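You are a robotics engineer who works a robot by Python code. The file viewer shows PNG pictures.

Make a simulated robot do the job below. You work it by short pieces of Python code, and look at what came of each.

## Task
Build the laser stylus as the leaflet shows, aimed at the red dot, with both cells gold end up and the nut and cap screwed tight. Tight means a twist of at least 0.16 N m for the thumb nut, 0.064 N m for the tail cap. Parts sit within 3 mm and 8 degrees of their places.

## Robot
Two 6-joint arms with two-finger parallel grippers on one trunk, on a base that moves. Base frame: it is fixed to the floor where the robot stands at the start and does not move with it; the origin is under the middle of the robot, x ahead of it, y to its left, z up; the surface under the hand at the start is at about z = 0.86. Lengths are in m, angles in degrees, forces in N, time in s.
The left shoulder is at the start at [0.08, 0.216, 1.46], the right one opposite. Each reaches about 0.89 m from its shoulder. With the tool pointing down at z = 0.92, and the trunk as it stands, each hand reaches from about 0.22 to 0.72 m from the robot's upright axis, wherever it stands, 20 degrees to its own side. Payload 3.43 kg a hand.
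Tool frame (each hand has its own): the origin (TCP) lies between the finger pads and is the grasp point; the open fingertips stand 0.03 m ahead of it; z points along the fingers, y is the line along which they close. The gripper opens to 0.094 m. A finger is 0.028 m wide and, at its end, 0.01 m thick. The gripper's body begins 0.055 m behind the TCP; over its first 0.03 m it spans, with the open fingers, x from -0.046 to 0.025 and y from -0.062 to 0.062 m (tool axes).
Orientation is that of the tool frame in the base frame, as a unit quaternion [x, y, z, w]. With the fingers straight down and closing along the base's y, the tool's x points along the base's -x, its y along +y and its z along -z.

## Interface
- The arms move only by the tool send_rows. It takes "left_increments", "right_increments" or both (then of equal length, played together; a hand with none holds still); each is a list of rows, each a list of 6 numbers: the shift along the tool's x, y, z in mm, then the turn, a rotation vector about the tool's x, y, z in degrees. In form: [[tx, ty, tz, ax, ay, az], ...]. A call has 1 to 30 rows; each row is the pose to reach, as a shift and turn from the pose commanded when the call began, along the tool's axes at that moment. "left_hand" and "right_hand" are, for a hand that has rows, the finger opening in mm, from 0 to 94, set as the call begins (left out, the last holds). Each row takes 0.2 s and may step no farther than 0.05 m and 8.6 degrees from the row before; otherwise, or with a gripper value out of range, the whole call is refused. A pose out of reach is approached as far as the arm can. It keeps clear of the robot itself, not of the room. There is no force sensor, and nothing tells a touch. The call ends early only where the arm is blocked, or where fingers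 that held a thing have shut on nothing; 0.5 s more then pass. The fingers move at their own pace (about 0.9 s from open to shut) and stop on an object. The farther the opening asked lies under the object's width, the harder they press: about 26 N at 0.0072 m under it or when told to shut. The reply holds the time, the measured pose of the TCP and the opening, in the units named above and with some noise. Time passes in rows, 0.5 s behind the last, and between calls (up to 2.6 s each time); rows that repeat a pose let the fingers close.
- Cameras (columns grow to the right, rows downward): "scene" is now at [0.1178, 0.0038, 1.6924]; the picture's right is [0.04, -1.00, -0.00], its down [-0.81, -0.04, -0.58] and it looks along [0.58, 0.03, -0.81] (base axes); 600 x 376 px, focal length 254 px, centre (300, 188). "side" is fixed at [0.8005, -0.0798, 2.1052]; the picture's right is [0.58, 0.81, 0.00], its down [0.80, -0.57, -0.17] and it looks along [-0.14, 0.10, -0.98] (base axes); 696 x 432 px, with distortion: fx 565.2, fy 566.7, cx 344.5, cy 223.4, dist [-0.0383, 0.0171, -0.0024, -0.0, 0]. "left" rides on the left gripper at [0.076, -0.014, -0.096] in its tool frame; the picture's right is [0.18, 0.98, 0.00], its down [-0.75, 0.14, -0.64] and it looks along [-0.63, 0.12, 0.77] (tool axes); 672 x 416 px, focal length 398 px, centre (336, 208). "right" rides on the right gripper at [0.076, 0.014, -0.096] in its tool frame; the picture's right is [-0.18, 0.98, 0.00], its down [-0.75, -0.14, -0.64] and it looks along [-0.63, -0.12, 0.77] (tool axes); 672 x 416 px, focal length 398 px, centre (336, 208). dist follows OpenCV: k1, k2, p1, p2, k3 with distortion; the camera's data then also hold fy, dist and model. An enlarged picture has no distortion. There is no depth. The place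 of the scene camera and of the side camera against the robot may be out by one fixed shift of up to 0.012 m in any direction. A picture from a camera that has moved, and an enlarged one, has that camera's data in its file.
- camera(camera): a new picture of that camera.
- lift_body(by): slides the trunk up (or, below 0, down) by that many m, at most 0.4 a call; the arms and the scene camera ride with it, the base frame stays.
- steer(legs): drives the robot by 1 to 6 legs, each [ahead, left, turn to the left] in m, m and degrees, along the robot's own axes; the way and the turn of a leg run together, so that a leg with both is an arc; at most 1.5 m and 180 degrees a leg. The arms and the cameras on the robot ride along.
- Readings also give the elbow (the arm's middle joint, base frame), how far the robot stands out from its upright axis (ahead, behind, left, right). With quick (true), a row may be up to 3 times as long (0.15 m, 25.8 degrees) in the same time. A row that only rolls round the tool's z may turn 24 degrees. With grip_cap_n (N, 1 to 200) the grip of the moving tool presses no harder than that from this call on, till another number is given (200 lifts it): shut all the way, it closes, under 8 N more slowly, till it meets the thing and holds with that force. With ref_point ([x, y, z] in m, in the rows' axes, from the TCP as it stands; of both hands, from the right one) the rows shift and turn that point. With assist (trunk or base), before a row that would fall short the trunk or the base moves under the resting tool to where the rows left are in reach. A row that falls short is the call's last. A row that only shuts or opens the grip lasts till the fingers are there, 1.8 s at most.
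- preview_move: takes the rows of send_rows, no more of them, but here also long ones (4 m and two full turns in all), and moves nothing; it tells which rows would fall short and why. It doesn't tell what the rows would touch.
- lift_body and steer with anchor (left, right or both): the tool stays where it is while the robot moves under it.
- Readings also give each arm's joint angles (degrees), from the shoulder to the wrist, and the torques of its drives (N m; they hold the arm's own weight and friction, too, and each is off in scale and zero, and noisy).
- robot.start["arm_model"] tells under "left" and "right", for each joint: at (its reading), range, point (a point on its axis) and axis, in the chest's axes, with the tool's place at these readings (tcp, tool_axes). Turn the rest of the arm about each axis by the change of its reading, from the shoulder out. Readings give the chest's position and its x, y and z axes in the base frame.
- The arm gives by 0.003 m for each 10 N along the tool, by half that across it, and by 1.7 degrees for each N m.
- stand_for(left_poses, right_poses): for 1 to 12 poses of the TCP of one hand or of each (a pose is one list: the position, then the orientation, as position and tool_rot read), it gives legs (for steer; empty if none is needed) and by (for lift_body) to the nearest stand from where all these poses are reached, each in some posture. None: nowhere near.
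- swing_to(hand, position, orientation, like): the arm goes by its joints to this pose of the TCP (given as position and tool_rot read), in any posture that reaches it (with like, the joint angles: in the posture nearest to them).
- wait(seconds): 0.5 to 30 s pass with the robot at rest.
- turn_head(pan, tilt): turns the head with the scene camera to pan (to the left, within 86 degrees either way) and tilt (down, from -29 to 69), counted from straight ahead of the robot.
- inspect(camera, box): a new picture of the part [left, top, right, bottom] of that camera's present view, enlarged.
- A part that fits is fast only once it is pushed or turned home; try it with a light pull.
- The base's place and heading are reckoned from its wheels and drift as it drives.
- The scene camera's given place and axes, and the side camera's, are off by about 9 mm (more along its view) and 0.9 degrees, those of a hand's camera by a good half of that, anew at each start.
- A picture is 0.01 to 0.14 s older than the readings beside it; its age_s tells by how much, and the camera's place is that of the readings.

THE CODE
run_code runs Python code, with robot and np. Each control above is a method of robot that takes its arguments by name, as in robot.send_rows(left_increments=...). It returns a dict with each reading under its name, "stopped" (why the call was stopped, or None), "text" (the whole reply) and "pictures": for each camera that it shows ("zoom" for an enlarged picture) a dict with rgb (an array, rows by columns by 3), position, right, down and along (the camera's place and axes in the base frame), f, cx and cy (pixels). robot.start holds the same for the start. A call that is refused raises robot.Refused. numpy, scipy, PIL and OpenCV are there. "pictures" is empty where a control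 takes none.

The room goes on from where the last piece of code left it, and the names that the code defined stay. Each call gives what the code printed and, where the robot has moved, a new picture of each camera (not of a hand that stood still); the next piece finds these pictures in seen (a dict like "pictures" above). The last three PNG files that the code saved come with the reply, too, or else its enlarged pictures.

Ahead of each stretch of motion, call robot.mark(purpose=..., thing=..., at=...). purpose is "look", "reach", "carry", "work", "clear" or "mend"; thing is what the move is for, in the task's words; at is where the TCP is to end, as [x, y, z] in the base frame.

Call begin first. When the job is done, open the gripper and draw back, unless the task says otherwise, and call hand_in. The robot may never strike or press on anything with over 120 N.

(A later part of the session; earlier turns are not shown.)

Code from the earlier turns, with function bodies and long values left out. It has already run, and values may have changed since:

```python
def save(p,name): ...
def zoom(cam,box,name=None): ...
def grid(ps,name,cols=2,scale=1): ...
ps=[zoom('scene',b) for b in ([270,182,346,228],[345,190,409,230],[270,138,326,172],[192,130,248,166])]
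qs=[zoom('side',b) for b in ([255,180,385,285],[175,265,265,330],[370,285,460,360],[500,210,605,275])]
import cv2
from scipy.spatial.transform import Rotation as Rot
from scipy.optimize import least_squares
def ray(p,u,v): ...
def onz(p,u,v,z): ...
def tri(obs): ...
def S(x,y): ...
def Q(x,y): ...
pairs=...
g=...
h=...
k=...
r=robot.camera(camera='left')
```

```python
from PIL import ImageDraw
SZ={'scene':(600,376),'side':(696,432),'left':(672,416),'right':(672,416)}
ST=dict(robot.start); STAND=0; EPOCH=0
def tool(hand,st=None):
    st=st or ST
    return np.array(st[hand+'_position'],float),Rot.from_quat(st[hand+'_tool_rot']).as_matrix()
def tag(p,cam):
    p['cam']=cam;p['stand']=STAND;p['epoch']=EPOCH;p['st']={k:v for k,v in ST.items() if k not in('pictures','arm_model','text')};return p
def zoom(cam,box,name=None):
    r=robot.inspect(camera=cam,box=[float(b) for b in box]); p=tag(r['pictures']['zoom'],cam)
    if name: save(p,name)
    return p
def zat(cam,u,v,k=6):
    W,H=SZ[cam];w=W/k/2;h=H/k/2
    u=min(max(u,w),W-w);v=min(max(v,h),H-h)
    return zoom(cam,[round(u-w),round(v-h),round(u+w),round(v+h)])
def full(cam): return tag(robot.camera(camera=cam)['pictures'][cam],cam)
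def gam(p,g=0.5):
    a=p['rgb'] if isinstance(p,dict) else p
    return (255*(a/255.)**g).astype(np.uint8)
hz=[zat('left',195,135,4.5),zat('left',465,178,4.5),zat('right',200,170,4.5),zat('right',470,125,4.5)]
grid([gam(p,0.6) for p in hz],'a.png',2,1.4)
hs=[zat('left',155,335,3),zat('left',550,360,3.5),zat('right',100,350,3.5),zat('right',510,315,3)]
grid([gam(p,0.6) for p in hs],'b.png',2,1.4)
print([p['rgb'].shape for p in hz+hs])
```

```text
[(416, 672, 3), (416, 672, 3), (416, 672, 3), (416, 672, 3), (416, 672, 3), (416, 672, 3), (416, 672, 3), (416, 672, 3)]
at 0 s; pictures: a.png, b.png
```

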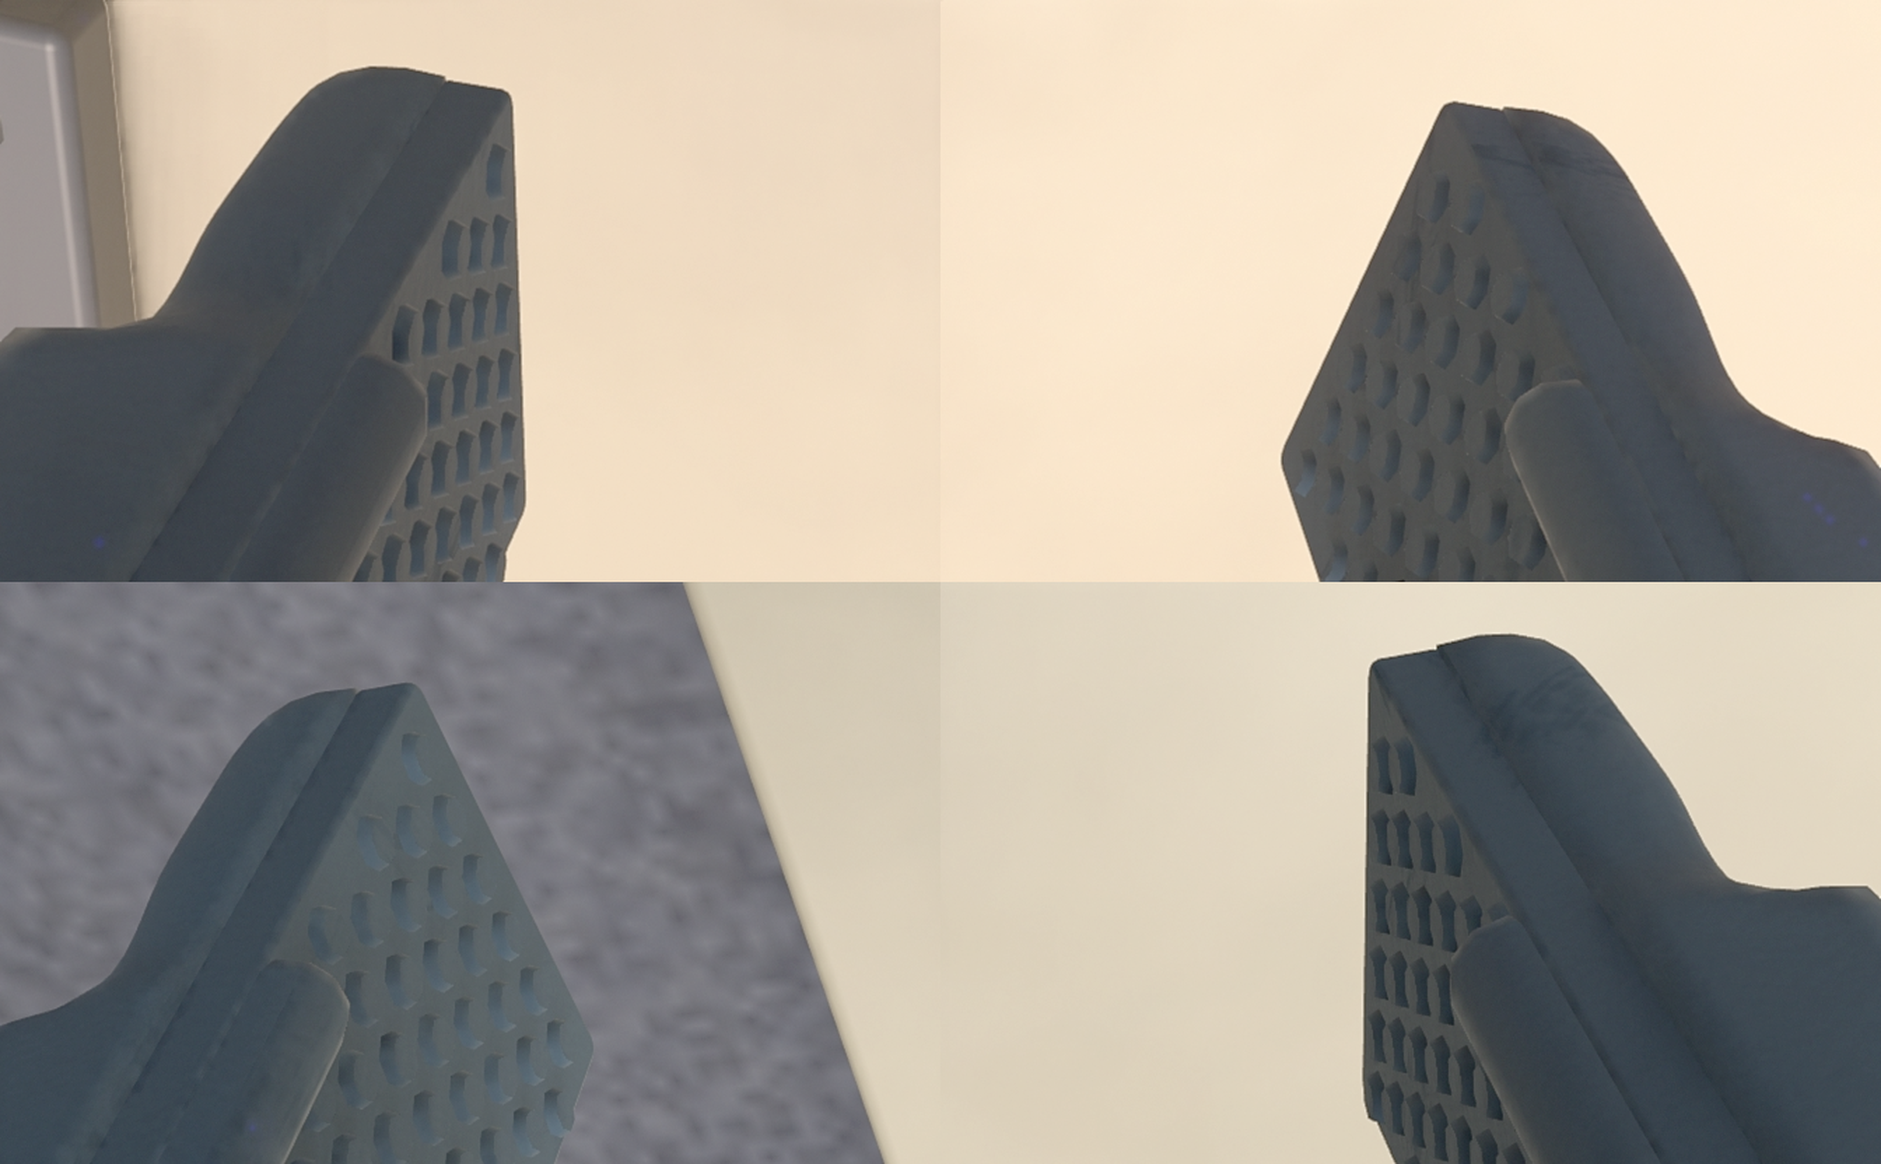

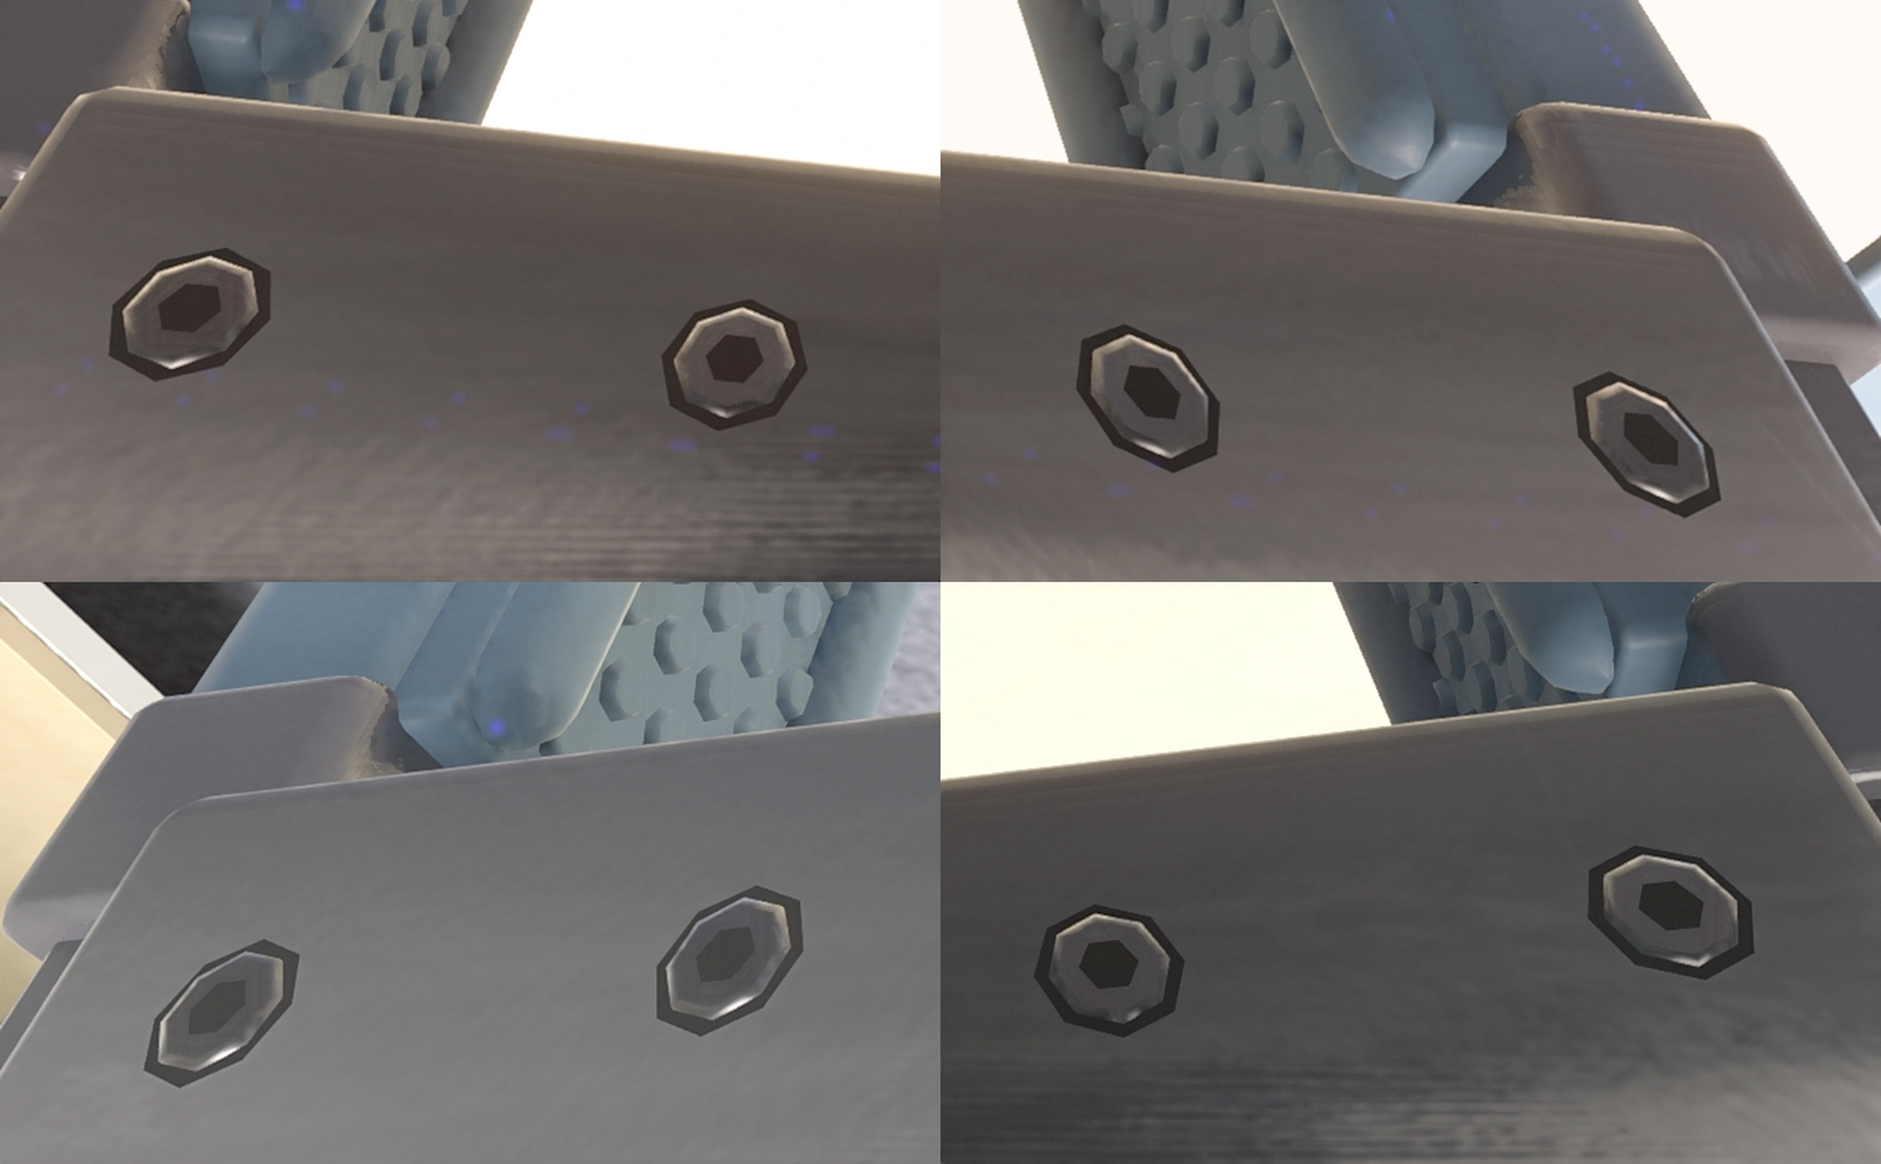

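```python
def G(pl,x,y,scale,cols=2):
    h=max(p['rgb'].shape[0] for p in pl); w=max(p['rgb'].shape[1] for p in pl)
    x/=scale;y/=scale;k=int(x//w)+cols*int(y//h); return (pl[k],x%w,y%h)
def camR(p):
    M=np.array([p['right'],p['down'],p['along']]).T; U,_,V=np.linalg.svd(M); return U@V
NOM={}
for hd in('left','right'):
    L=[];M=[]
    for i in range(6):
        p=full(hd);t,R=tool(hd);L.append(R.T@(p['position']-t));M.append(Rot.from_matrix(R.T@camR(p)).as_rotvec())
    print(np.array(L),np.array(M).std(0)); NOM[hd]=(np.mean(L,0),Rot.from_rotvec(np.mean(M,0)).as_matrix()); print(NOM[hd][1].T)
def nrm(o):
    p,u,v=o; return np.array([(u-p['cx'])/p['f'],(v-p['cy'])/p['f']])
HO={'left':dict(c=[G(hz,511,91,1.4),G(hz,526,508,1.4),G(hz,1446,100,1.4),G(hz,1279,460,1.4)],s=[G(hs,190,307,1.4),G(hs,735,358,1.4),G(hs,1152,392,1.4),G(hs,1651,438,1.4)],
     n=[G(hz,446,80,1.4),G(hz,1502,109,1.4)],l=[G(hz,130,580,1.4),G(hz,1700,470,1.4)]),
    'right':dict(c=[G(hz,415,682,1.4),G(hz,595,1048,1.4),G(hz,1370,661,1.4),G(hz,1363,1090,1.4)],s=[G(hs,217,1007,1.4),G(hs,725,954,1.4),G(hs,1108,964,1.4),G(hs,1671,905,1.4)],
     n=[G(hz,357,691,1.4),G(hz,1437,650,1.4)],l=[G(hz,158,1095,1.4),G(hz,1660,990,1.4)])}
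for hd in HO:
    c,R=NOM[hd]
    for o in HO[hd]['c']+HO[hd]['n']:
        d=R@np.r_[nrm(o),1]; print(hd,c+d*(0.03-c[2])/d[2])
    for o in HO[hd]['s']:
        d=R@np.r_[nrm(o),1]; print(hd,'s',c+d*(0.025-c[0])/d[0])
```

```text
[[ 0.077  -0.0155 -0.0953]
 [ 0.077  -0.0155 -0.0953]
 [ 0.077  -0.0155 -0.0953]
 [ 0.077  -0.0155 -0.0953]
 [ 0.077  -0.0155 -0.0953]
 [ 0.077  -0.0155 -0.0953]] [0. 0. 0.]
[[ 0.1855  0.9826 -0.0005]
 [-0.7532  0.1419 -0.6423]
 [-0.6311  0.1195  0.7665]]
[[ 0.0765  0.0153 -0.095 ]
 [ 0.0765  0.0153 -0.095 ]
 [ 0.0765  0.0153 -0.095 ]
 [ 0.0765  0.0153 -0.095 ]
 [ 0.0765  0.0153 -0.095 ]
 [ 0.0765  0.0153 -0.095 ]] [0. 0. 0.]
[[-0.1866  0.9824  0.0004]
 [-0.7526 -0.1427 -0.6429]
 [-0.6315 -0.1203  0.766 ]]
left [ 0.0107 -0.049   0.03  ]
left [-0.0167 -0.0488  0.03  ]
left [0.0112 0.0469 0.03  ]
left [-0.0164  0.047   0.03  ]
left [ 0.0107 -0.0524  0.03  ]
left [0.0112 0.0503 0.03  ]
left s [ 0.025  -0.0388 -0.0662]
left s [ 0.025  -0.0221 -0.0662]
left s [ 0.025   0.0188 -0.066 ]
left s [ 0.025   0.0356 -0.0659]
right [ 0.0145 -0.0494  0.03  ]
right [-0.0127 -0.0492  0.03  ]
right [0.0149 0.0462 0.03  ]
right [-0.0123  0.0462  0.03  ]
right [ 0.0146 -0.0529  0.03  ]
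right [0.0148 0.0496 0.03  ]
right s [ 0.025  -0.0409 -0.064 ]
right s [ 0.025  -0.0232 -0.064 ]
right s [ 0.025   0.02   -0.0639]
right s [ 0.025   0.0378 -0.0638]
at 0 s; pictures: none, as the robot has not moved
```

```python
def hres(x):
    out=[];w,dy,xs,zs,y1,y2,yn=x[12:19]
    for i,hd in enumerate(('left','right')):
        c=NOM[hd][0]+x[6*i:6*i+3];R=Rot.from_rotvec(x[6*i+3:6*i+6]).as_matrix()@NOM[hd][1]
        def pr(P):
            q=R.T@(np.array(P)-c);return q[:2]/q[2]
        Y=0.047+dy
        for o,P in zip(HO[hd]['c']+HO[hd]['n'],[(w,-Y,.03),(-w,-Y,.03),(w,Y,.03),(-w,Y,.03),(w,-yn,.03),(w,yn,.03)]): out+=list((pr(P)-nrm(o))/0.0008)
        for o,y in zip(HO[hd]['s'],[-y2,-y1,y1,y2]): out+=list((pr((xs,y,zs))-nrm(o))/0.0006)
        out+=list(x[6*i:6*i+3]/0.003)+list(x[6*i+3:6*i+6]/np.radians(0.35))
    out+=[(dy-0.0006)/0.0005,(w-0.0138)/0.0005]
    return np.array(out)
x0=np.r_[np.zeros(12),0.0137,0.0006,0.025,-0.065,0.021,0.038,0.051]
s=least_squares(hres,x0,x_scale=0.001);print(s.x[:3],np.degrees(s.x[3:6]),s.x[6:9],np.degrees(s.x[9:12]),s.x[12:],s.cost);print(np.sqrt(np.diag(np.linalg.inv(s.jac.T@s.jac))));print(s.fun.round(1))
HX=s.x.copy()
def qd(yaw): # tool down, yaw about world z (deg)
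    return (Rot.from_euler('z',yaw,degrees=True)*Rot.from_quat([0,1,0,0]))
def P7(p,yaw): return list(map(float,p))+list(map(float,qd(yaw).as_quat()))
print(robot.stand_for(left_poses=[P7([0.884,0.042,0.895],-14)])['text'])
print(robot.stand_for(left_poses=[P7([0.896,0.325,0.895],0),P7([0.94,0.47,0.895],0)])['text'])
print(robot.stand_for(left_poses=[P7([0.884,0.042,0.895],-14),P7([0.896,0.325,0.895],0),P7([0.94,0.47,0.895],0),P7([0.609,0.044,1.05],0),P7([0.606,-0.041,1.08],0)])['text'])
print(robot.stand_for(right_poses=[P7([0.6,-0.226,0.95],0),P7([0.6,-0.316,0.9],0),P7([0.606,-0.041,1.1],0)])['text'])
sc=robot.start['pictures']['scene']
for nm,(u,v) in dict(nl=(122,247),nr=(468,278),fl=(185,125),fr=(447,141),leafL=(316,186),leafR=(421,190)).items(): print(nm,onz(sc,u,v,0.865))
print(onz(sc,399,315,0))
print(tri([(sc,320,108),G(k,790,833,1.3)]))
```

```text
[0.0022 0.001  0.0006] [-0.1231  0.0926  0.1886] [-0.0008  0.0017  0.0005] [-0.0231 -0.1931  0.1805] [ 0.0136  0.0007  0.0243 -0.0637  0.0216  0.0393  0.0511] 2.749009218257926
[0.0008 0.0002 0.0011 0.0007 0.0037 0.0009 0.0008 0.0002 0.0011 0.0007 0.0037 0.001  0.0001 0.0004 0.0005 0.0008 0.0002 0.0004 0.0004]
[ 0.3 -0.1 -0.2  0.1  0.1  0.3  0.3 -0.6 -0.4 -0.1  0.1  0.4 -0.1  0.   0.1  0.  -0.  -0.3 -0.1  0.2  0.7  0.3  0.2 -0.4  0.3  0.5  0.  -0.3 -0.4 -0.1 -0.4
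 -0.1  0.2  0.7  0.7  0.2 -0.1 -0.6 -0.2  0.1  0.1 -0.1  0.2 -0.1 -0.2  0.1 -0.3  0.6  0.2 -0.1 -0.6  0.5  0.1 -0.3]
legs: [[0.225, -0.075, 0.0], [0.0, 0.0, -30.0]]
by: -0.1
legs: [[0.225, 0.3, 0.0], [0.0, 0.0, -60.0]]
by: -0.1
legs: None
by: None
legs: None
by: None
nl [0.4369 0.6308 0.865 ]
nr [ 0.3835 -0.5218  0.865 ]
fl [1.0683 0.609  0.865 ]
fr [ 1.0124 -0.6375  0.865 ]
leafL [ 0.7268 -0.0335  0.865 ]
leafR [ 0.7257 -0.4523  0.865 ]
[ 0.42   -0.5805  0.    ]
(array([ 0.8694, -0.0354,  1.1331]), [np.float64(2.6), np.float64(2.6)])
at 0 s; pictures: scene, side
```

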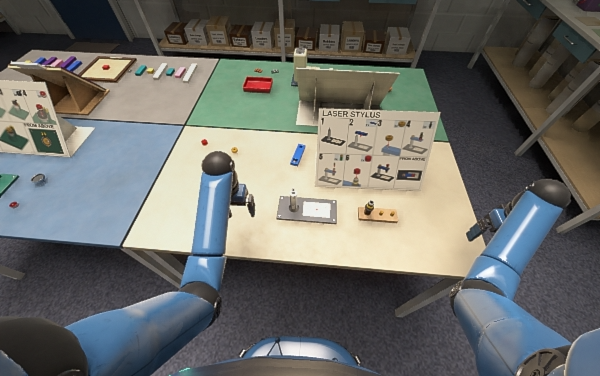

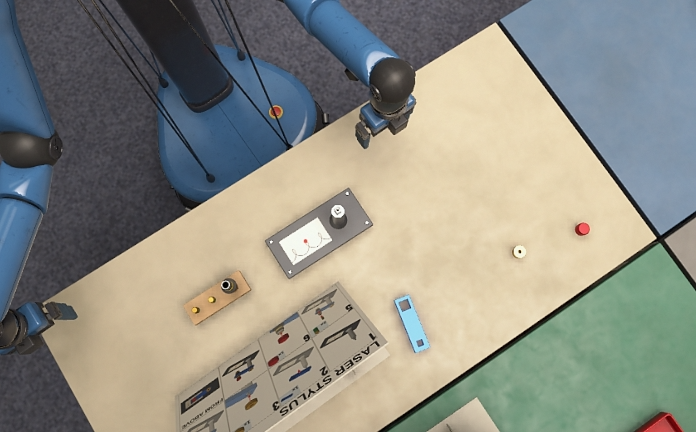

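```python
HC={hd:(NOM[hd][0]+HX[6*i:6*i+3],Rot.from_rotvec(HX[6*i+3:6*i+6]).as_matrix()@NOM[hd][1]) for i,hd in enumerate(('left','right'))}
for p in ps+g[:2]: tag(p,'scene')
for p in qs+g[2:]: tag(p,'side')
tag(k[3],'left');tag(k[2],'side');tag(k[0],'side')
W={n:[S(*a),Q(*b)] for n,(a,b) in pairs.items()}
W['scr_nl'].append(G(k,1241,738,1.3))
W['pap_fl']=[S(347,211),Q(479,297)];W['pap_fr']=[S(619,231),Q(286,421)];W['pap_nr']=[S(615,374),Q(213,307)];W['pap_nl']=[S(335,352),Q(406,184)]
W['rk_fl']=[S(945,204),Q(1497,194)];W['rk_fr']=[S(1409,238),Q(1047,480)];W['rk_nr']=[S(1427,382),Q(956,324)];W['rk_nl']=[S(951,345),Q(1403,41)]
xs,zs,y1,y2=HX[14:18]
TP=[('left',(xs,-y1,zs),G(g,316,308,1.3)),('left',(xs,-y2,zs),G(g,369,308,1.3)),('right',(xs,y2,zs),G(g,1340,323,1.3)),
('left',(-xs,-y2,zs),G(g,404,956,1.3)),('left',(-xs,-y1,zs),G(g,465,914,1.3)),('left',(-xs,y2,zs),G(g,672,769,1.3)),('right',(-xs,y2,zs),G(g,1366,925,1.3)),('right',(-xs,y1,zs),G(g,1291,974,1.3))]
FP=[('right',(1,1),G(g,1213,291,1.3)),('right',(-1,1),G(g,1195,248,1.3)),('right',(1,1),G(g,1425,735,1.3)),('right',(-1,1),G(g,1461,793,1.3)),('left',(1,-1),G(g,242,930,1.3)),('left',(-1,-1),G(g,279,978,1.3))]
names=list(W)
def res0(x):
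    out=[]
    def pr(p,P):
        if p['cam'] in HC:
            t,R=tool(p['cam'],p['st']);c=t+R@HC[p['cam']][0];R=R@HC[p['cam']][1]
        else:
            i=0 if p['cam']=='scene' else 6
            c=p['position']+x[i:i+3];R=Rot.from_rotvec(x[i+3:i+6]).as_matrix()@camR(p)
        q=R.T@(P-c);return q[:2]/q[2]
    for j,n in enumerate(names):
        for o in W[n]: out+=list((pr(o[0],x[15+3*j:18+3*j])-nrm(o))/(0.0005 if o[0]['cam']!='left' else 0.003))
    for hd,P,o in TP:
        t,R=tool(hd,o[0]['st']);out+=list((pr(o[0],t+R@np.array(P))-nrm(o))/0.001)
    for hd,sg,o in FP:
        t,R=tool(hd,o[0]['st']);out+=list((pr(o[0],t+R@(x[12:15]*[sg[0],sg[1],1]))-nrm(o))/0.001)
    Z=lambda n:x[17+3*names.index(n)]
    for grp in(['dot','pap_fl','pap_fr','pap_nr','pap_nl'],['scr_nl','scr_fl','scr_fr','scr_nr'],['bar_nl','bar_nr','bar_fl','bar_fr'],['rk_fl','rk_fr','rk_nr','rk_nl']):
        z=np.array([Z(n) for n in grp]);out+=list((z-z.mean())/0.0002)
    out+=list(x[0:3]/0.007)+list(x[3:6]/0.01)+list(x[6:9]/0.007)+list(x[9:12]/0.01)
    return np.array(out)
x0=np.r_[np.zeros(12),0.009,0.065,-0.05,np.concatenate([tri(W[n])[0] for n in names])]
s=least_squares(res0,x0,x_scale=0.001,loss='soft_l1');x=s.x;sd=np.sqrt(np.diag(np.linalg.inv(s.jac.T@s.jac)))
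print(x[:3],np.degrees(x[3:6]),x[6:9],np.degrees(x[9:12]),x[12:15],s.cost);print(s.fun.round(1))
LM={n:x[15+3*j:18+3*j].copy() for j,n in enumerate(names)}
for j,n in enumerate(names):print(n,LM[n],sd[15+3*j:18+3*j])
FX=x[:12].copy()
```

```text
[-0.0045 -0.0078 -0.0009] [0.0077 0.3829 0.0791] [-0.0036 -0.0003 -0.0131] [ 0.1223  0.1201 -0.1346] [ 0.0076  0.0634 -0.0491] 5.990626173187951
[ 0.1  0.1  0.2 -0.   0.2  0.1  0.6 -0.3 -0.3  0.1  0.3 -0.1  0.2 -0.3 -0.1  0.  -0.1  0.1  0.1  0.2  0.3  0.1  0.   0.   0.  -0.  -0.  -0.  -0.1  0.  -0.1
 -0.  -0.1  0.1  0.1  0.   0.1 -0.  -0.1  0.2  0.   0.2 -0.   0.5  0.2  0.4  0.  -0.5 -0.2 -0.3 -0.2 -0.3 -0.3 -0.1 -0.3 -0.  -0.2  0.2  0.5  0.1  0.4 -0.3
  0.2 -0.1  0.1 -0.3 -0.3  0.  -0.3  0.2 -0.  -0.  -0.1 -0.  -0.5  0.  -0.6  0.4 -0.  -0.2 -0.2 -0.2 -0.4  0.6 -0.1  0.8  0.1 -0.   0.2 -0.1  0.1 -0.3 -0.1
 -0.4 -0.1 -0.5  0.3  0.4  0.5 -0.4  0.1 -0.1 -0.  -0.  -0.2  0.6  0.2 -0.2  0.6 -0.  -0.2  0.1  0.   0.1 -0.2 -0.  -0.2 -0.  -0.2 -0.3 -0.2 -0.   0.  -0.
  0.  -0.   0.  -0.  -0.   0.   0.1  0.1  0.1 -0.1 -0.1 -0.1  0.2 -0.  -0.1 -0.6 -1.1 -0.1  0.   0.7  0.1 -0.5 -0.  -1.9  0.2  0.2 -0.2]
dot [ 0.5999 -0.0435  0.8718] [0.0008 0.0005 0.0013]
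scr_nl [0.5671 0.0927 0.8726] [0.0007 0.0005 0.0012]
scr_fl [0.6447 0.089  0.8726] [0.0009 0.0006 0.0012]
scr_fr [ 0.636  -0.109   0.8726] [0.0009 0.0005 0.0012]
scr_nr [ 0.558  -0.1056  0.8726] [0.0008 0.0005 0.0012]
stud [0.6039 0.0417 1.0001] [0.0006 0.0005 0.0012]
barrel [ 0.5918 -0.2283  0.9496] [0.0007 0.0005 0.0013]
c1 [ 0.5896 -0.2784  0.8917] [0.0008 0.0006 0.0016]
c2 [ 0.5877 -0.3185  0.8918] [0.0008 0.0007 0.0016]
bar_nl [0.8244 0.0707 0.8754] [0.0011 0.0006 0.0019]
bar_nr [0.8164 0.0382 0.8754] [0.0011 0.0006 0.0019]
bar_fl [0.9387 0.0415 0.8754] [0.0013 0.0007 0.0019]
bar_fr [0.9306 0.009  0.8754] [0.0013 0.0007 0.0019]
cap [0.9339 0.4694 0.8768] [0.0016 0.0016 0.0024]
nut [0.891  0.323  0.8747] [0.0014 0.0011 0.0022]
pap_fl [0.6322 0.0057 0.8718] [0.0009 0.0005 0.0013]
pap_fr [ 0.628  -0.0947  0.8718] [0.0009 0.0005 0.0013]
pap_nr [ 0.568  -0.092   0.8718] [0.0008 0.0005 0.0013]
pap_nl [0.5723 0.0081 0.8718] [0.0008 0.0006 0.0013]
rk_fl [ 0.6176 -0.1997  0.8753] [0.0009 0.0006 0.0014]
rk_fr [ 0.6114 -0.3397  0.8753] [0.0009 0.0007 0.0014]
rk_nr [ 0.5623 -0.3367  0.8753] [0.0008 0.0007 0.0014]
rk_nl [ 0.5685 -0.1973  0.8753] [0.0008 0.0006 0.0014]
at 0 s; pictures: none, as the robot has not moved
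```

```python
SC={0:FX[:6].copy()}; SD=FX[6:].copy()
def campose(p):
    if 'pose' in p: return p['pose']
    if p['cam'] in HC:
        t,R=p['T'] if 'T' in p else tool(p['cam'],p['st']);return t+R@HC[p['cam']][0],R@HC[p['cam']][1]
    x=SD if p['cam']=='side' else SC[p['stand']]
    return p['position']+x[:3],Rot.from_rotvec(x[3:6]).as_matrix()@camR(p)
def proj(p,P,pose=None):
    c,R=pose or campose(p);q=(np.asarray(P,float)-c)@R
    return q[...,:2]/q[...,2:]*p['f']+[p['cx'],p['cy']]
def cray(o,pose=None):
    c,R=pose or campose(o[0]);d=R@np.r_[nrm(o),1];return c,d/np.linalg.norm(d)
def cz(o,z,pose=None):
    c,d=cray(o,pose);return c+d*(z-c[2])/d[2]
def ctri(obs):
    A=np.zeros((3,3));b=np.zeros(3);R=[]
    for ob in obs:
        o,d=cray(ob); M=np.eye(3)-np.outer(d,d);A+=M;b+=M@o;R.append((M,o))
    x=np.linalg.solve(A,b); return x,np.array([1000*np.linalg.norm(M@(x-o)) for M,o in R]).round(2)
def zp(cam,P,k=6):
    f=full(cam)
    if cam=='side':
        c,R=campose(f);q=(np.asarray(P)-c)@R
        uv=cv2.projectPoints(q[None],np.zeros(3),np.zeros(3),np.array([[f['f'],0,f['cx']],[0,f['fy'],f['cy']],[0,0,1]]),f['dist'])[0].ravel()
    else: uv=proj(f,P)
    return zat(cam,uv[0],uv[1],k)
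def crop(p,P,w,h,s,g=1.0,pose=None):
    uv=proj(p,P,pose) if len(P)==3 else np.array(P,float)
    u0=uv[0]-w/2/s;v0=uv[1]-h/2/s
    M=np.array([[s,0,(0.5-u0)*s-0.5],[0,s,(0.5-v0)*s-0.5]])
    q=dict(p);q['rgb']=gam(cv2.warpAffine(p['rgb'],M,(w,h),flags=cv2.INTER_CUBIC),g);q['f']=p['f']*s;q['cx']=(p['cx']-u0)*s;q['cy']=(p['cy']-v0)*s
    return q
Z0={}
for n,P in dict(post=LM['stud']-[0,0,0.02],barrel=LM['barrel']-[0,0,0.04],c1=LM['c1'],c2=LM['c2'],nut=LM['nut'],cap=LM['cap'],bar=(LM['bar_nl']+LM['bar_fr'])/2,plate=(LM['scr_nl']+LM['scr_fr'])/2).items():
    Z0[n]=(zp('scene',P),zp('side',P),P)
v=[crop(Z0['post'][0],Z0['post'][2],800,600,7,.8),crop(Z0['post'][1],Z0['post'][2],800,600,6,.8),crop(Z0['barrel'][0],Z0['barrel'][2],800,600,4.5,.55),crop(Z0['barrel'][1],Z0['barrel'][2],800,600,4.5,.6)]
grid(v,'a.png')
v2=[crop(Z0[n][i],Z0[n][2]-[0,0,0.007],600,500,s,.8) for i,s in((0,9),(1,5)) for n in('nut','cap','c1')]
grid(v2,'b.png',3)
v3=[crop(Z0['bar'][0],Z0['bar'][2],800,1000,6.5,.8),crop(Z0['bar'][1],Z0['bar'][2],800,1000,2.8,.8)]
grid(v3,'c.png')
```

```text
at 0 s; pictures: a.png, b.png, c.png
```

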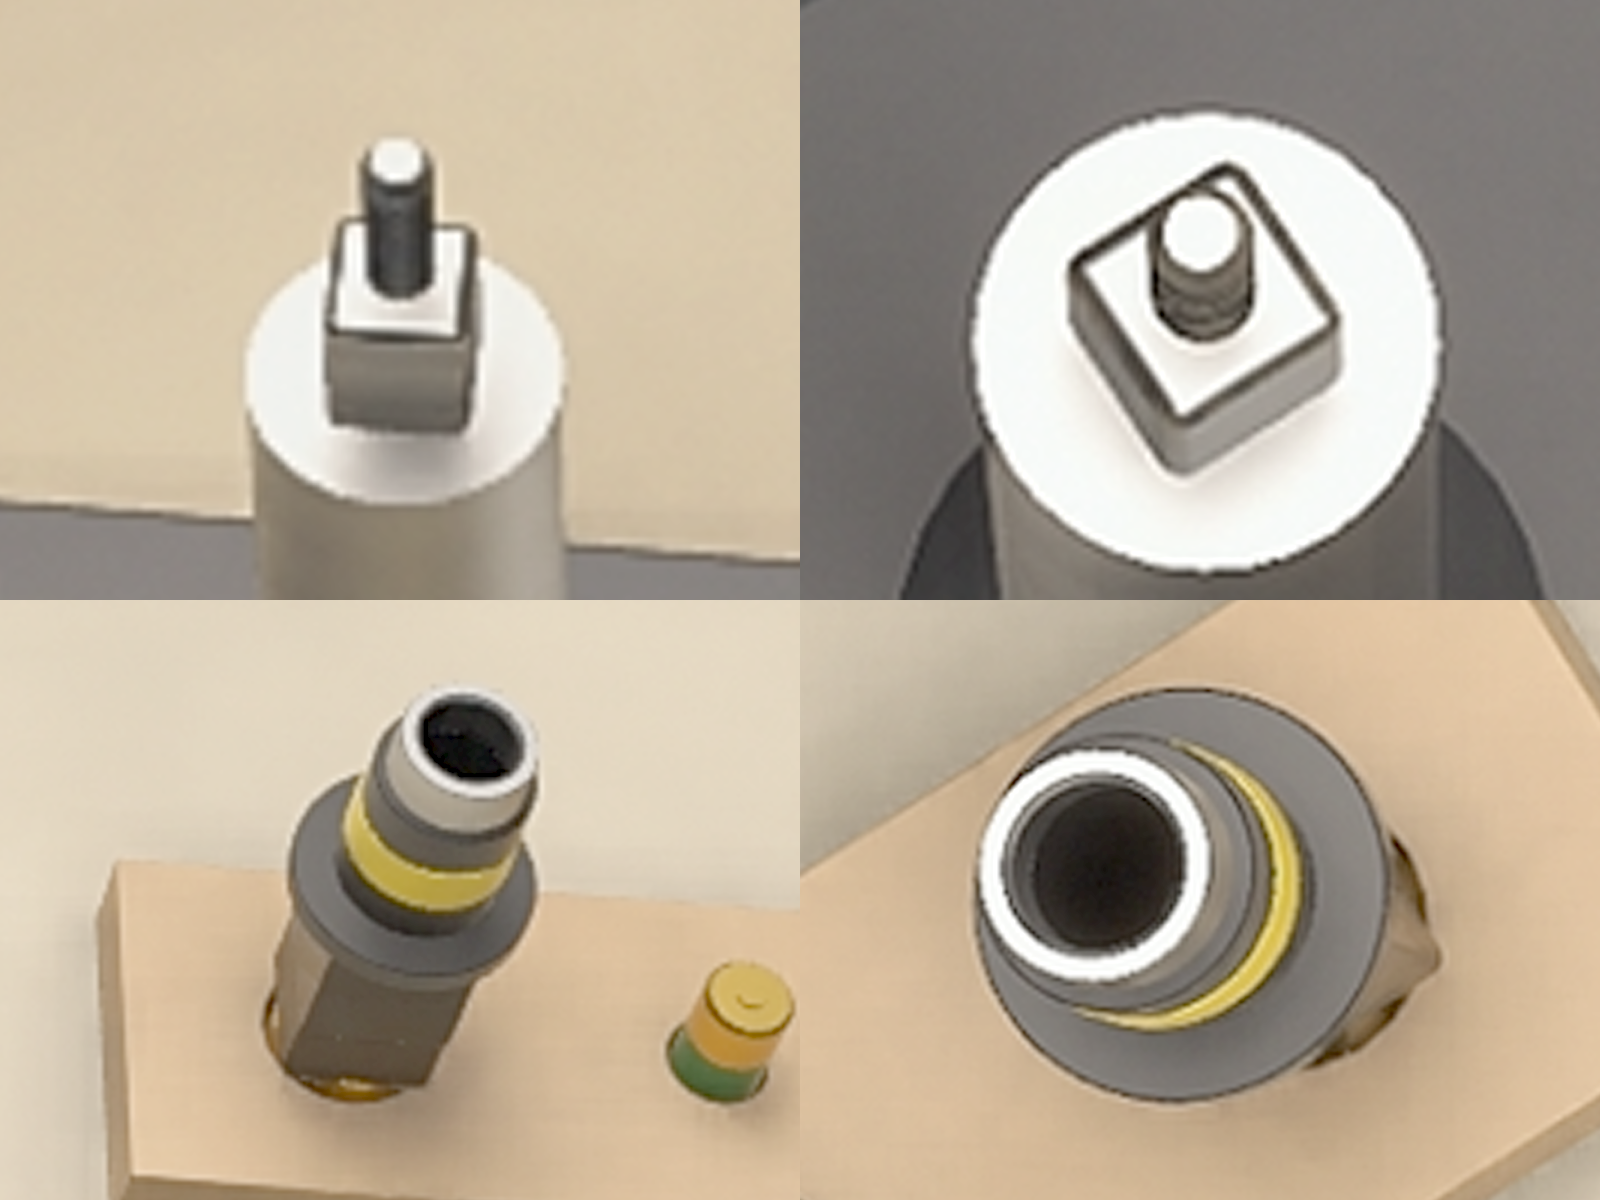

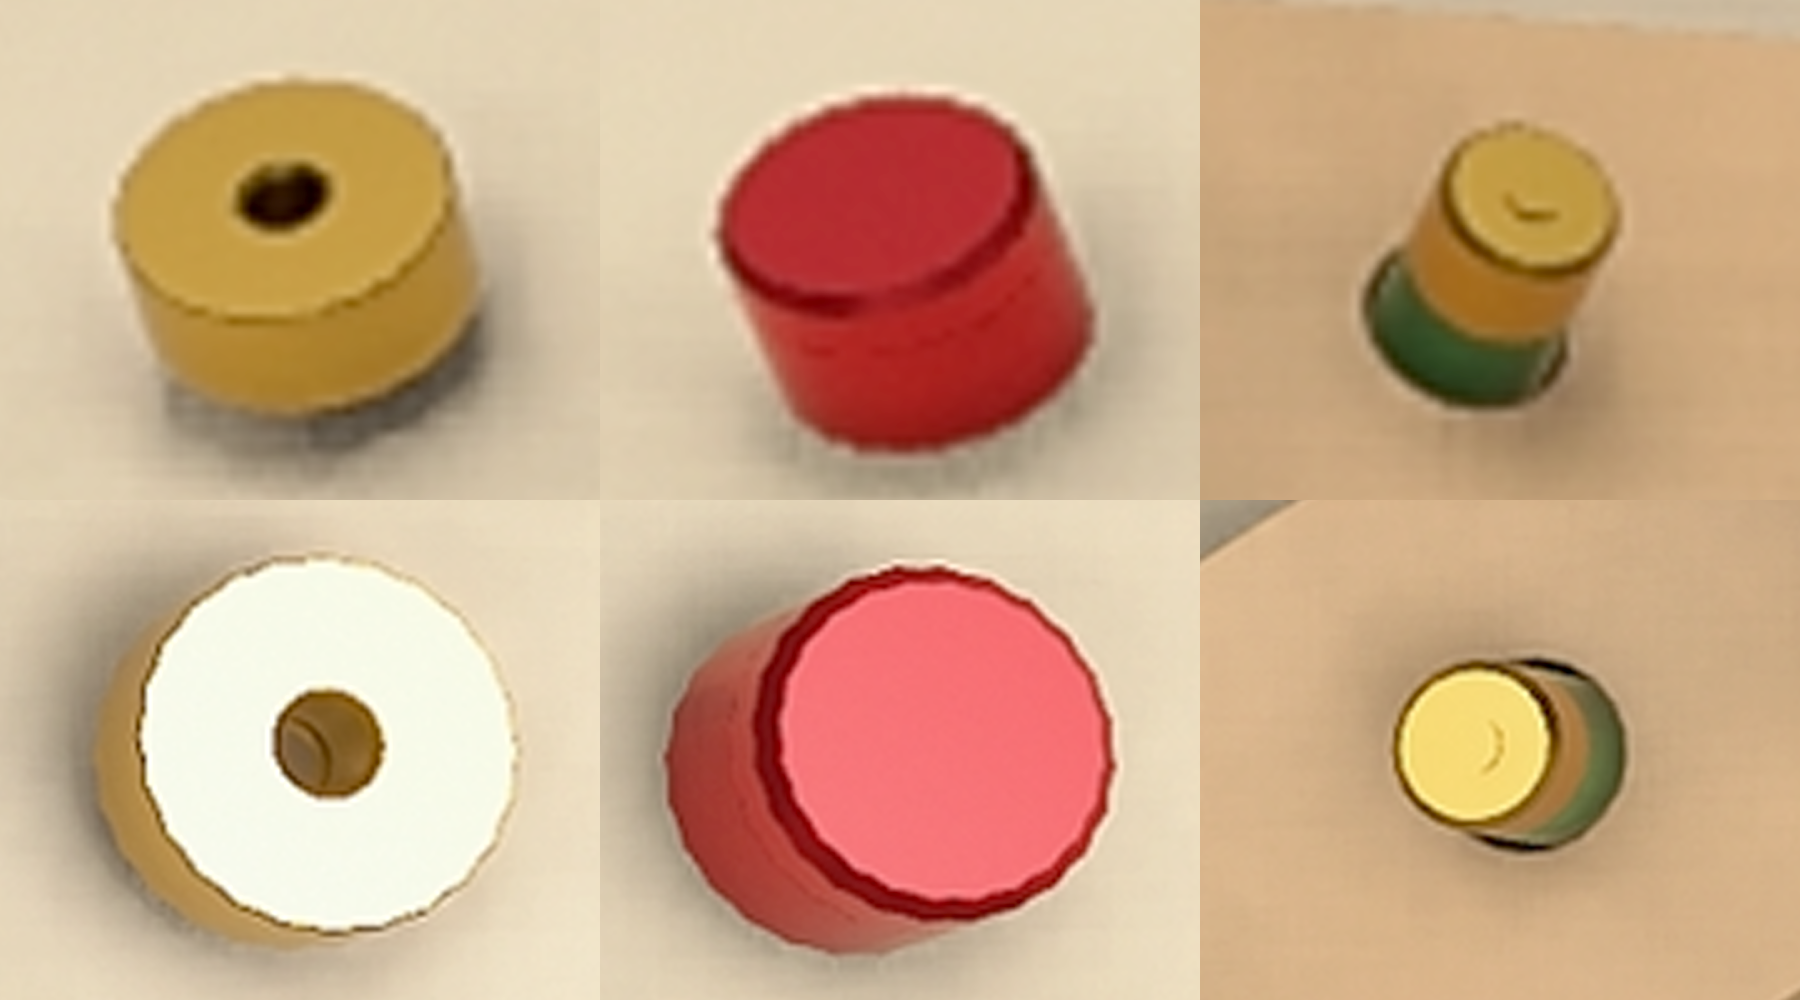

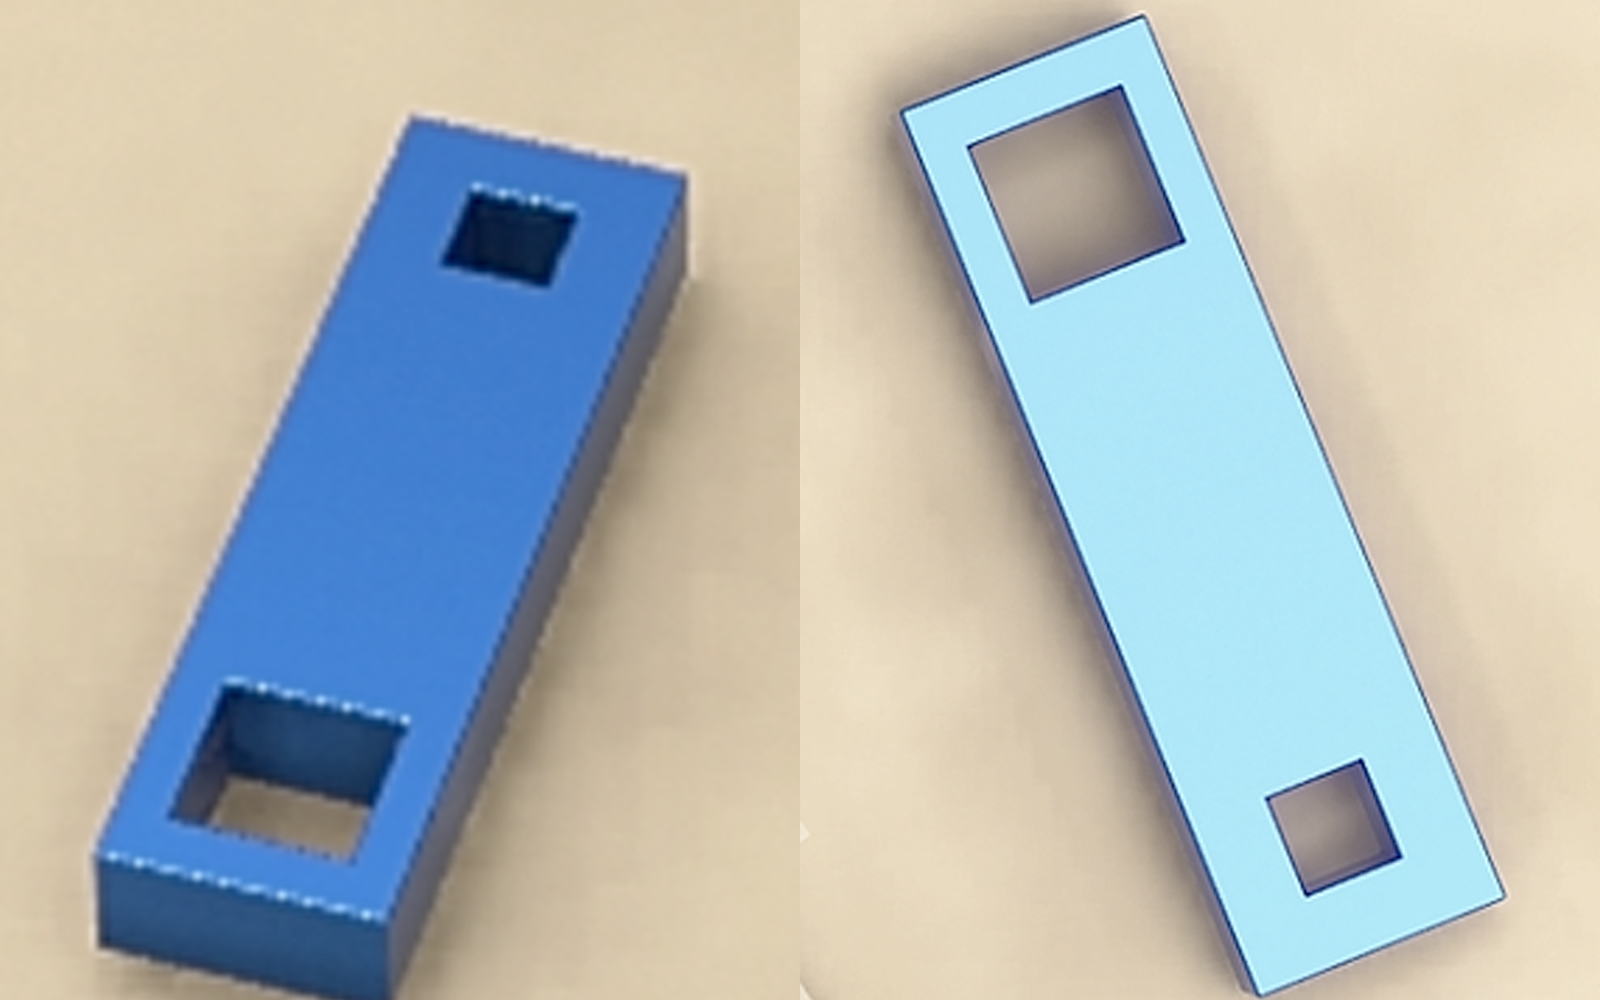

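```python
def rad(o1,o2,P):
    c,d1=cray(o1);_,d2=cray(o2);return np.linalg.norm(P-c)*np.linalg.norm(d1-d2)*1000
def zon(o,xy):
    c,d=cray(o);t=((np.array(xy[:2])-c[:2])@d[:2])/(d[:2]@d[:2]);return (c+t*d)[2]
def near(xy,r,p):
    c,_=campose(p);u=c[:2]-xy[:2];return xy[:2]+r*u/np.linalg.norm(u)
A=lambda x,y:G(v,x,y,1);B=lambda x,y:G(v2,x,y,1,3);C=lambda x,y:G(v3,x,y,1)
st_=ctri([A(398,162),A(1200,233)]);sh=ctri([A(406,376),A(1207,342)]);sq=ctri([A(400,280),A(1203,296)]);print('stud',st_,'shoulder',sh,'sq',sq)
print('post d',rad(A(973,342),A(1440,342),sh[0]),'stud d',rad(A(1149,270),A(1253,270),sq[0]),'sq',rad(A(327,360),A(474,360),sq[0]))
bt=ctri([A(470,741),A(1096,865)]);print('barrel top',bt,'neck',rad(A(1096,748),A(1096,982),bt[0]),'bore mouth',rad(A(1096,771),A(1096,958),bt[0]),'bore',rad(A(1100,782),A(1100,951),bt[0]))
cl=ctri([A(413,873),A(1182,895)]);print('collar',cl,rad(A(1182,688),A(1182,1102),cl[0]),'body',rad(A(1140,735),A(1140,1028),cl[0]+[0,0,.01]))
b=bt[0]
for n,xy,r in(('neck bottom',(452,832),.009),('yellow top',(426,878),.0115),('yellow bottom',(418,910),.0115),('body bottom',(410,932),.0115),('collar top',(397,972),.0165),('collar bot',(395,988),.0165)): print(n,zon(A(*xy),near(b,r,v[2])))
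for zz in(0.878,0.880,0.882): print([cz(A(*xy),zz)-b for xy in((286,1076),(426,1086),(1441,960))])
for n,a,b_,d1,d2,bot in(('nut',(283,197),(329,744),(329,555),(329,933),(322,410)),('cap',(870,199),(942,740),(935,566),(935,921),(960,445)),('c1',(1532,196),(1473,744),(1476,661),(1476,829),(1465,403))):
    t=ctri([B(*a),B(*b_)]);D=rad(B(*d1),B(*d2),t[0]);print(n,t,D,zon(B(*bot),near(t[0],D/2000,v[0])))
print('nut hole',rad(B(329,688),B(329,799),LM['nut']),'rack hole',rad(B(1530,659),B(1530,851),LM['c1']))
zb=0.8745
bc=[cz(C(*xy),zb) for xy in((901,111),(1144,14),(1505,897),(1260,997))];bh=[cz(C(*xy),zb) for xy in((967,147),(1123,85),(1186,241),(1030,304))];sh_=[cz(C(*xy),zb) for xy in((1265,798),(1363,758),(1402,856),(1305,896))]
for q in(bc,bh,sh_):print(np.mean(q,0),[round(1000*np.linalg.norm(q[i]-q[i-1]),2) for i in range(4)])
dd=np.mean(sh_,0)-np.mean(bh,0);print(np.linalg.norm(dd),np.degrees(np.arctan2(dd[1],dd[0])))
t=ctri([C(95,852),C(1144,14)]);print(t,zon(C(98,946),t[0]))
dd=LM['scr_nl']+LM['scr_fl']-LM['scr_nr']-LM['scr_fr'];print(np.degrees(np.arctan2(dd[1],dd[0])))
sdp=tag(dict(robot.start['pictures']['side']),'side')
for zz in(0.25,0.35):print([cz(G(k,*xy,1.3),zz) for xy in((408,438),(600,362),(293,207),(483,142))])
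```

```text
stud (array([0.6041, 0.0416, 0.9992]), array([0.16, 0.16])) shoulder (array([0.6041, 0.0417, 0.9688]), array([0.19, 0.19])) sq (array([0.6042, 0.0417, 0.9825]), array([0.02, 0.02]))
post d 26.308520773706473 stud d 5.790168167451589 sq 11.94201097515128
barrel top (array([ 0.5919, -0.2285,  0.9489]), array([0.13, 0.13])) neck 17.501611658069045 bore mouth 13.98656378165063 bore 12.64061871637737
collar (array([ 0.5919, -0.2285,  0.9164]), array([0.07, 0.07])) 31.824567185351164 body 22.333245794848594
neck bottom 0.9416471526213314
yellow top 0.9334197489836289
yellow bottom 0.9259427473563581
body bottom 0.9205152676152768
collar top 0.9182052740193808
collar bot 0.9145535627469831
[array([-0.0093,  0.0095, -0.0709]), array([-0.01  , -0.0092, -0.0709]), array([ 0.0096,  0.0092, -0.0709])]
[array([-0.0104,  0.0101, -0.0689]), array([-0.0111, -0.0086, -0.0689]), array([ 0.01  ,  0.0094, -0.0689])]
[array([-0.0116,  0.0106, -0.0669]), array([-0.0123, -0.0081, -0.0669]), array([ 0.0103,  0.0096, -0.0669])]
nut (array([0.8914, 0.3232, 0.8734]), array([0.08, 0.08])) 27.678019031129992 0.8626003921107951
cap (array([0.9345, 0.4703, 0.8749]), array([0.19, 0.19])) 26.373817589308686 0.8584170159906914
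c1 (array([ 0.5895, -0.2785,  0.8922]), array([0.04, 0.04])) 11.805418854810993 0.8750474046643363
nut hole 8.12000911368604 rack hole 13.504931166108706
[0.8777 0.04   0.8745] [np.float64(118.78), np.float64(33.67), np.float64(118.75), np.float64(33.5)]
[0.8375 0.0501 0.8745] [np.float64(21.27), np.float64(21.58), np.float64(21.18), np.float64(21.56)]
[0.9199 0.0293 0.8745] [np.float64(13.0), np.float64(13.44), np.float64(12.97), np.float64(13.3)]
0.08493787602493556 -14.186342990952031
(array([0.8242, 0.0707, 0.8748]), array([0.1, 0.1])) 0.859078317071414
87.42044582488192
[array([ 0.1401, -0.1632,  0.25  ]), array([0.2041, 0.1141, 0.25  ]), array([-0.239 , -0.1109,  0.25  ]), array([-0.1645,  0.1641,  0.25  ])]
[array([ 0.1757, -0.1587,  0.35  ]), array([0.2363, 0.1036, 0.35  ]), array([-0.1828, -0.1092,  0.35  ]), array([-0.1123,  0.1509,  0.35  ])]
at 0 s; pictures: none, as the robot has not moved
```

```python
L1=np.hypot(0.1285,0.3409);a1=np.degrees(np.arctan2(0.1285,0.3409))-14.82
L2=np.hypot(0.3079,0.0861);a2=np.degrees(np.arctan2(0.3079,-0.0861))-112.25
def ikdown(hand,P,base,zs):
    h=np.radians(base[2]);sy=0.2157 if hand=='left' else -0.2155
    s=np.array(base[:2])+np.array([[np.cos(h),-np.sin(h)],[np.sin(h),np.cos(h)]])@[0.0797,sy]
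    dv=np.array(P[:2])-s;d=np.linalg.norm(dv);dz=zs-(P[2]+0.205);D=np.hypot(d,dz)
    if D>L1+L2: return None
    e=np.degrees(np.arccos((D*D-L1*L1-L2*L2)/(2*L1*L2)));u=np.degrees(np.arctan2(d,dz)-np.arccos((D*D+L1*L1-L2*L2)/(2*D*L1)))
    j2=u-a1;j4=u+e-a2-j2;az=np.degrees(np.arctan2(dv[1],dv[0]))
    return dict(az=round(az,1),j2=round(j2,1),j4=round(j4,1),j6=round(-(j2+j4),1),d=round(d,3),D=round(D,3),ez=round(zs-L1*np.cos(np.radians(u)),3))
print(ikdown('right',[0.4651,-0.557,0.9985],[0,0,0],1.4604))
POST=np.array([0.6041,0.0417]);DOT=np.array([0.6003,-0.0432])
best=[]
for bx in np.arange(0.1,0.231,0.01):
 for by in np.arange(0.05,0.4,0.01):
  for hh in range(-65,-9,5):
    b=(bx,by,hh)
    hi=[ikdown('left',[*POST,1.04],b,1.505),ikdown('left',[*DOT,1.062],b,1.505),ikdown('right',[*DOT,1.083],b,1.505)]
    if None in hi: continue
    m=min(115+q['j6'] for q in hi)
    def zmax(hand,P):
        q=ikdown(hand,P,b,P[2]+0.205+0.05)
        return -1 if q is None or q['d']>0.66 else P[2]+0.205+np.sqrt(0.668**2-q['d']**2)
    zl=[zmax('left',P) for P in([0.886,0.038,0.892],[0.891,0.323,0.892],[0.9345,0.47,0.892])];zr=[zmax('right',P) for P in([0.592,-0.228,0.951],[0.5877,-0.3185,0.909])]
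    if m>1.5 and min(zl)>1.33 and min(zr)>1.36: best.append((round(m,1),np.round(b,2),np.round(zl,3),np.round(zr,3)))
best.sort(key=lambda t:-(t[0]*0.01+min(min(t[2]),min(t[3]))))
for t in best[:12]:print(t)
best.sort(key=lambda t:-min(t[3]))
for t in best[:8]:print(t)
```

```text
{'az': np.float64(-41.5), 'j2': np.float64(27.3), 'j4': np.float64(78.1), 'j6': np.float64(-105.3), 'd': np.float64(0.515), 'D': np.float64(0.575), 'ez': np.float64(1.155)}
(np.float64(1.7), array([  0.18,   0.26, -40.  ]), array([1.374, 1.524, 1.457]), array([1.52 , 1.397]))
(np.float64(1.7), array([  0.19,   0.28, -40.  ]), array([1.367, 1.533, 1.476]), array([1.519, 1.386]))
(np.float64(1.6), array([  0.17,   0.25, -40.  ]), array([1.367, 1.513, 1.437]), array([1.514, 1.391]))
(np.float64(2.1), array([  0.18,   0.27, -40.  ]), array([1.362, 1.522, 1.46 ]), array([1.512, 1.384]))
(np.float64(2.0), array([  0.17,   0.26, -40.  ]), array([1.355, 1.511, 1.44 ]), array([1.506, 1.379]))
(np.float64(2.5), array([  0.18,   0.28, -40.  ]), array([1.348, 1.521, 1.461]), array([1.504, 1.368]))
(np.float64(1.9), array([  0.19,   0.29, -40.  ]), array([1.353, 1.531, 1.478]), array([1.511, 1.372]))
(np.float64(1.9), array([  0.16,   0.25, -40.  ]), array([1.348, 1.5  , 1.421]), array([1.499, 1.372]))
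(np.float64(2.4), array([  0.17,   0.27, -40.  ]), array([1.341, 1.51 , 1.444]), array([1.499, 1.365]))
(np.float64(1.8), array([  0.15,   0.24, -40.  ]), array([1.341, 1.487, 1.399]), array([1.493, 1.368]))
(np.float64(1.7), array([  0.16,   0.22, -35.  ]), array([1.341, 1.486, 1.397]), array([1.549, 1.445]))
(np.float64(1.6), array([  0.15,   0.21, -35.  ]), array([1.333, 1.473, 1.371]), array([1.542, 1.44 ]))
(np.float64(1.7), array([  0.16,   0.22, -35.  ]), array([1.341, 1.486, 1.397]), array([1.549, 1.445]))
(np.float64(1.6), array([  0.15,   0.21, -35.  ]), array([1.333, 1.473, 1.371]), array([1.542, 1.44 ]))
(np.float64(1.7), array([  0.18,   0.26, -40.  ]), array([1.374, 1.524, 1.457]), array([1.52 , 1.397]))
(np.float64(1.6), array([  0.17,   0.25, -40.  ]), array([1.367, 1.513, 1.437]), array([1.514, 1.391]))
(np.float64(1.7), array([  0.19,   0.28, -40.  ]), array([1.367, 1.533, 1.476]), array([1.519, 1.386]))
(np.float64(2.1), array([  0.18,   0.27, -40.  ]), array([1.362, 1.522, 1.46 ]), array([1.512, 1.384]))
(np.float64(2.0), array([  0.17,   0.26, -40.  ]), array([1.355, 1.511, 1.44 ]), array([1.506, 1.379]))
(np.float64(1.9), array([  0.19,   0.29, -40.  ]), array([1.353, 1.531, 1.478]), array([1.511, 1.372]))
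at 0 s; pictures: none, as the robot has not moved
```

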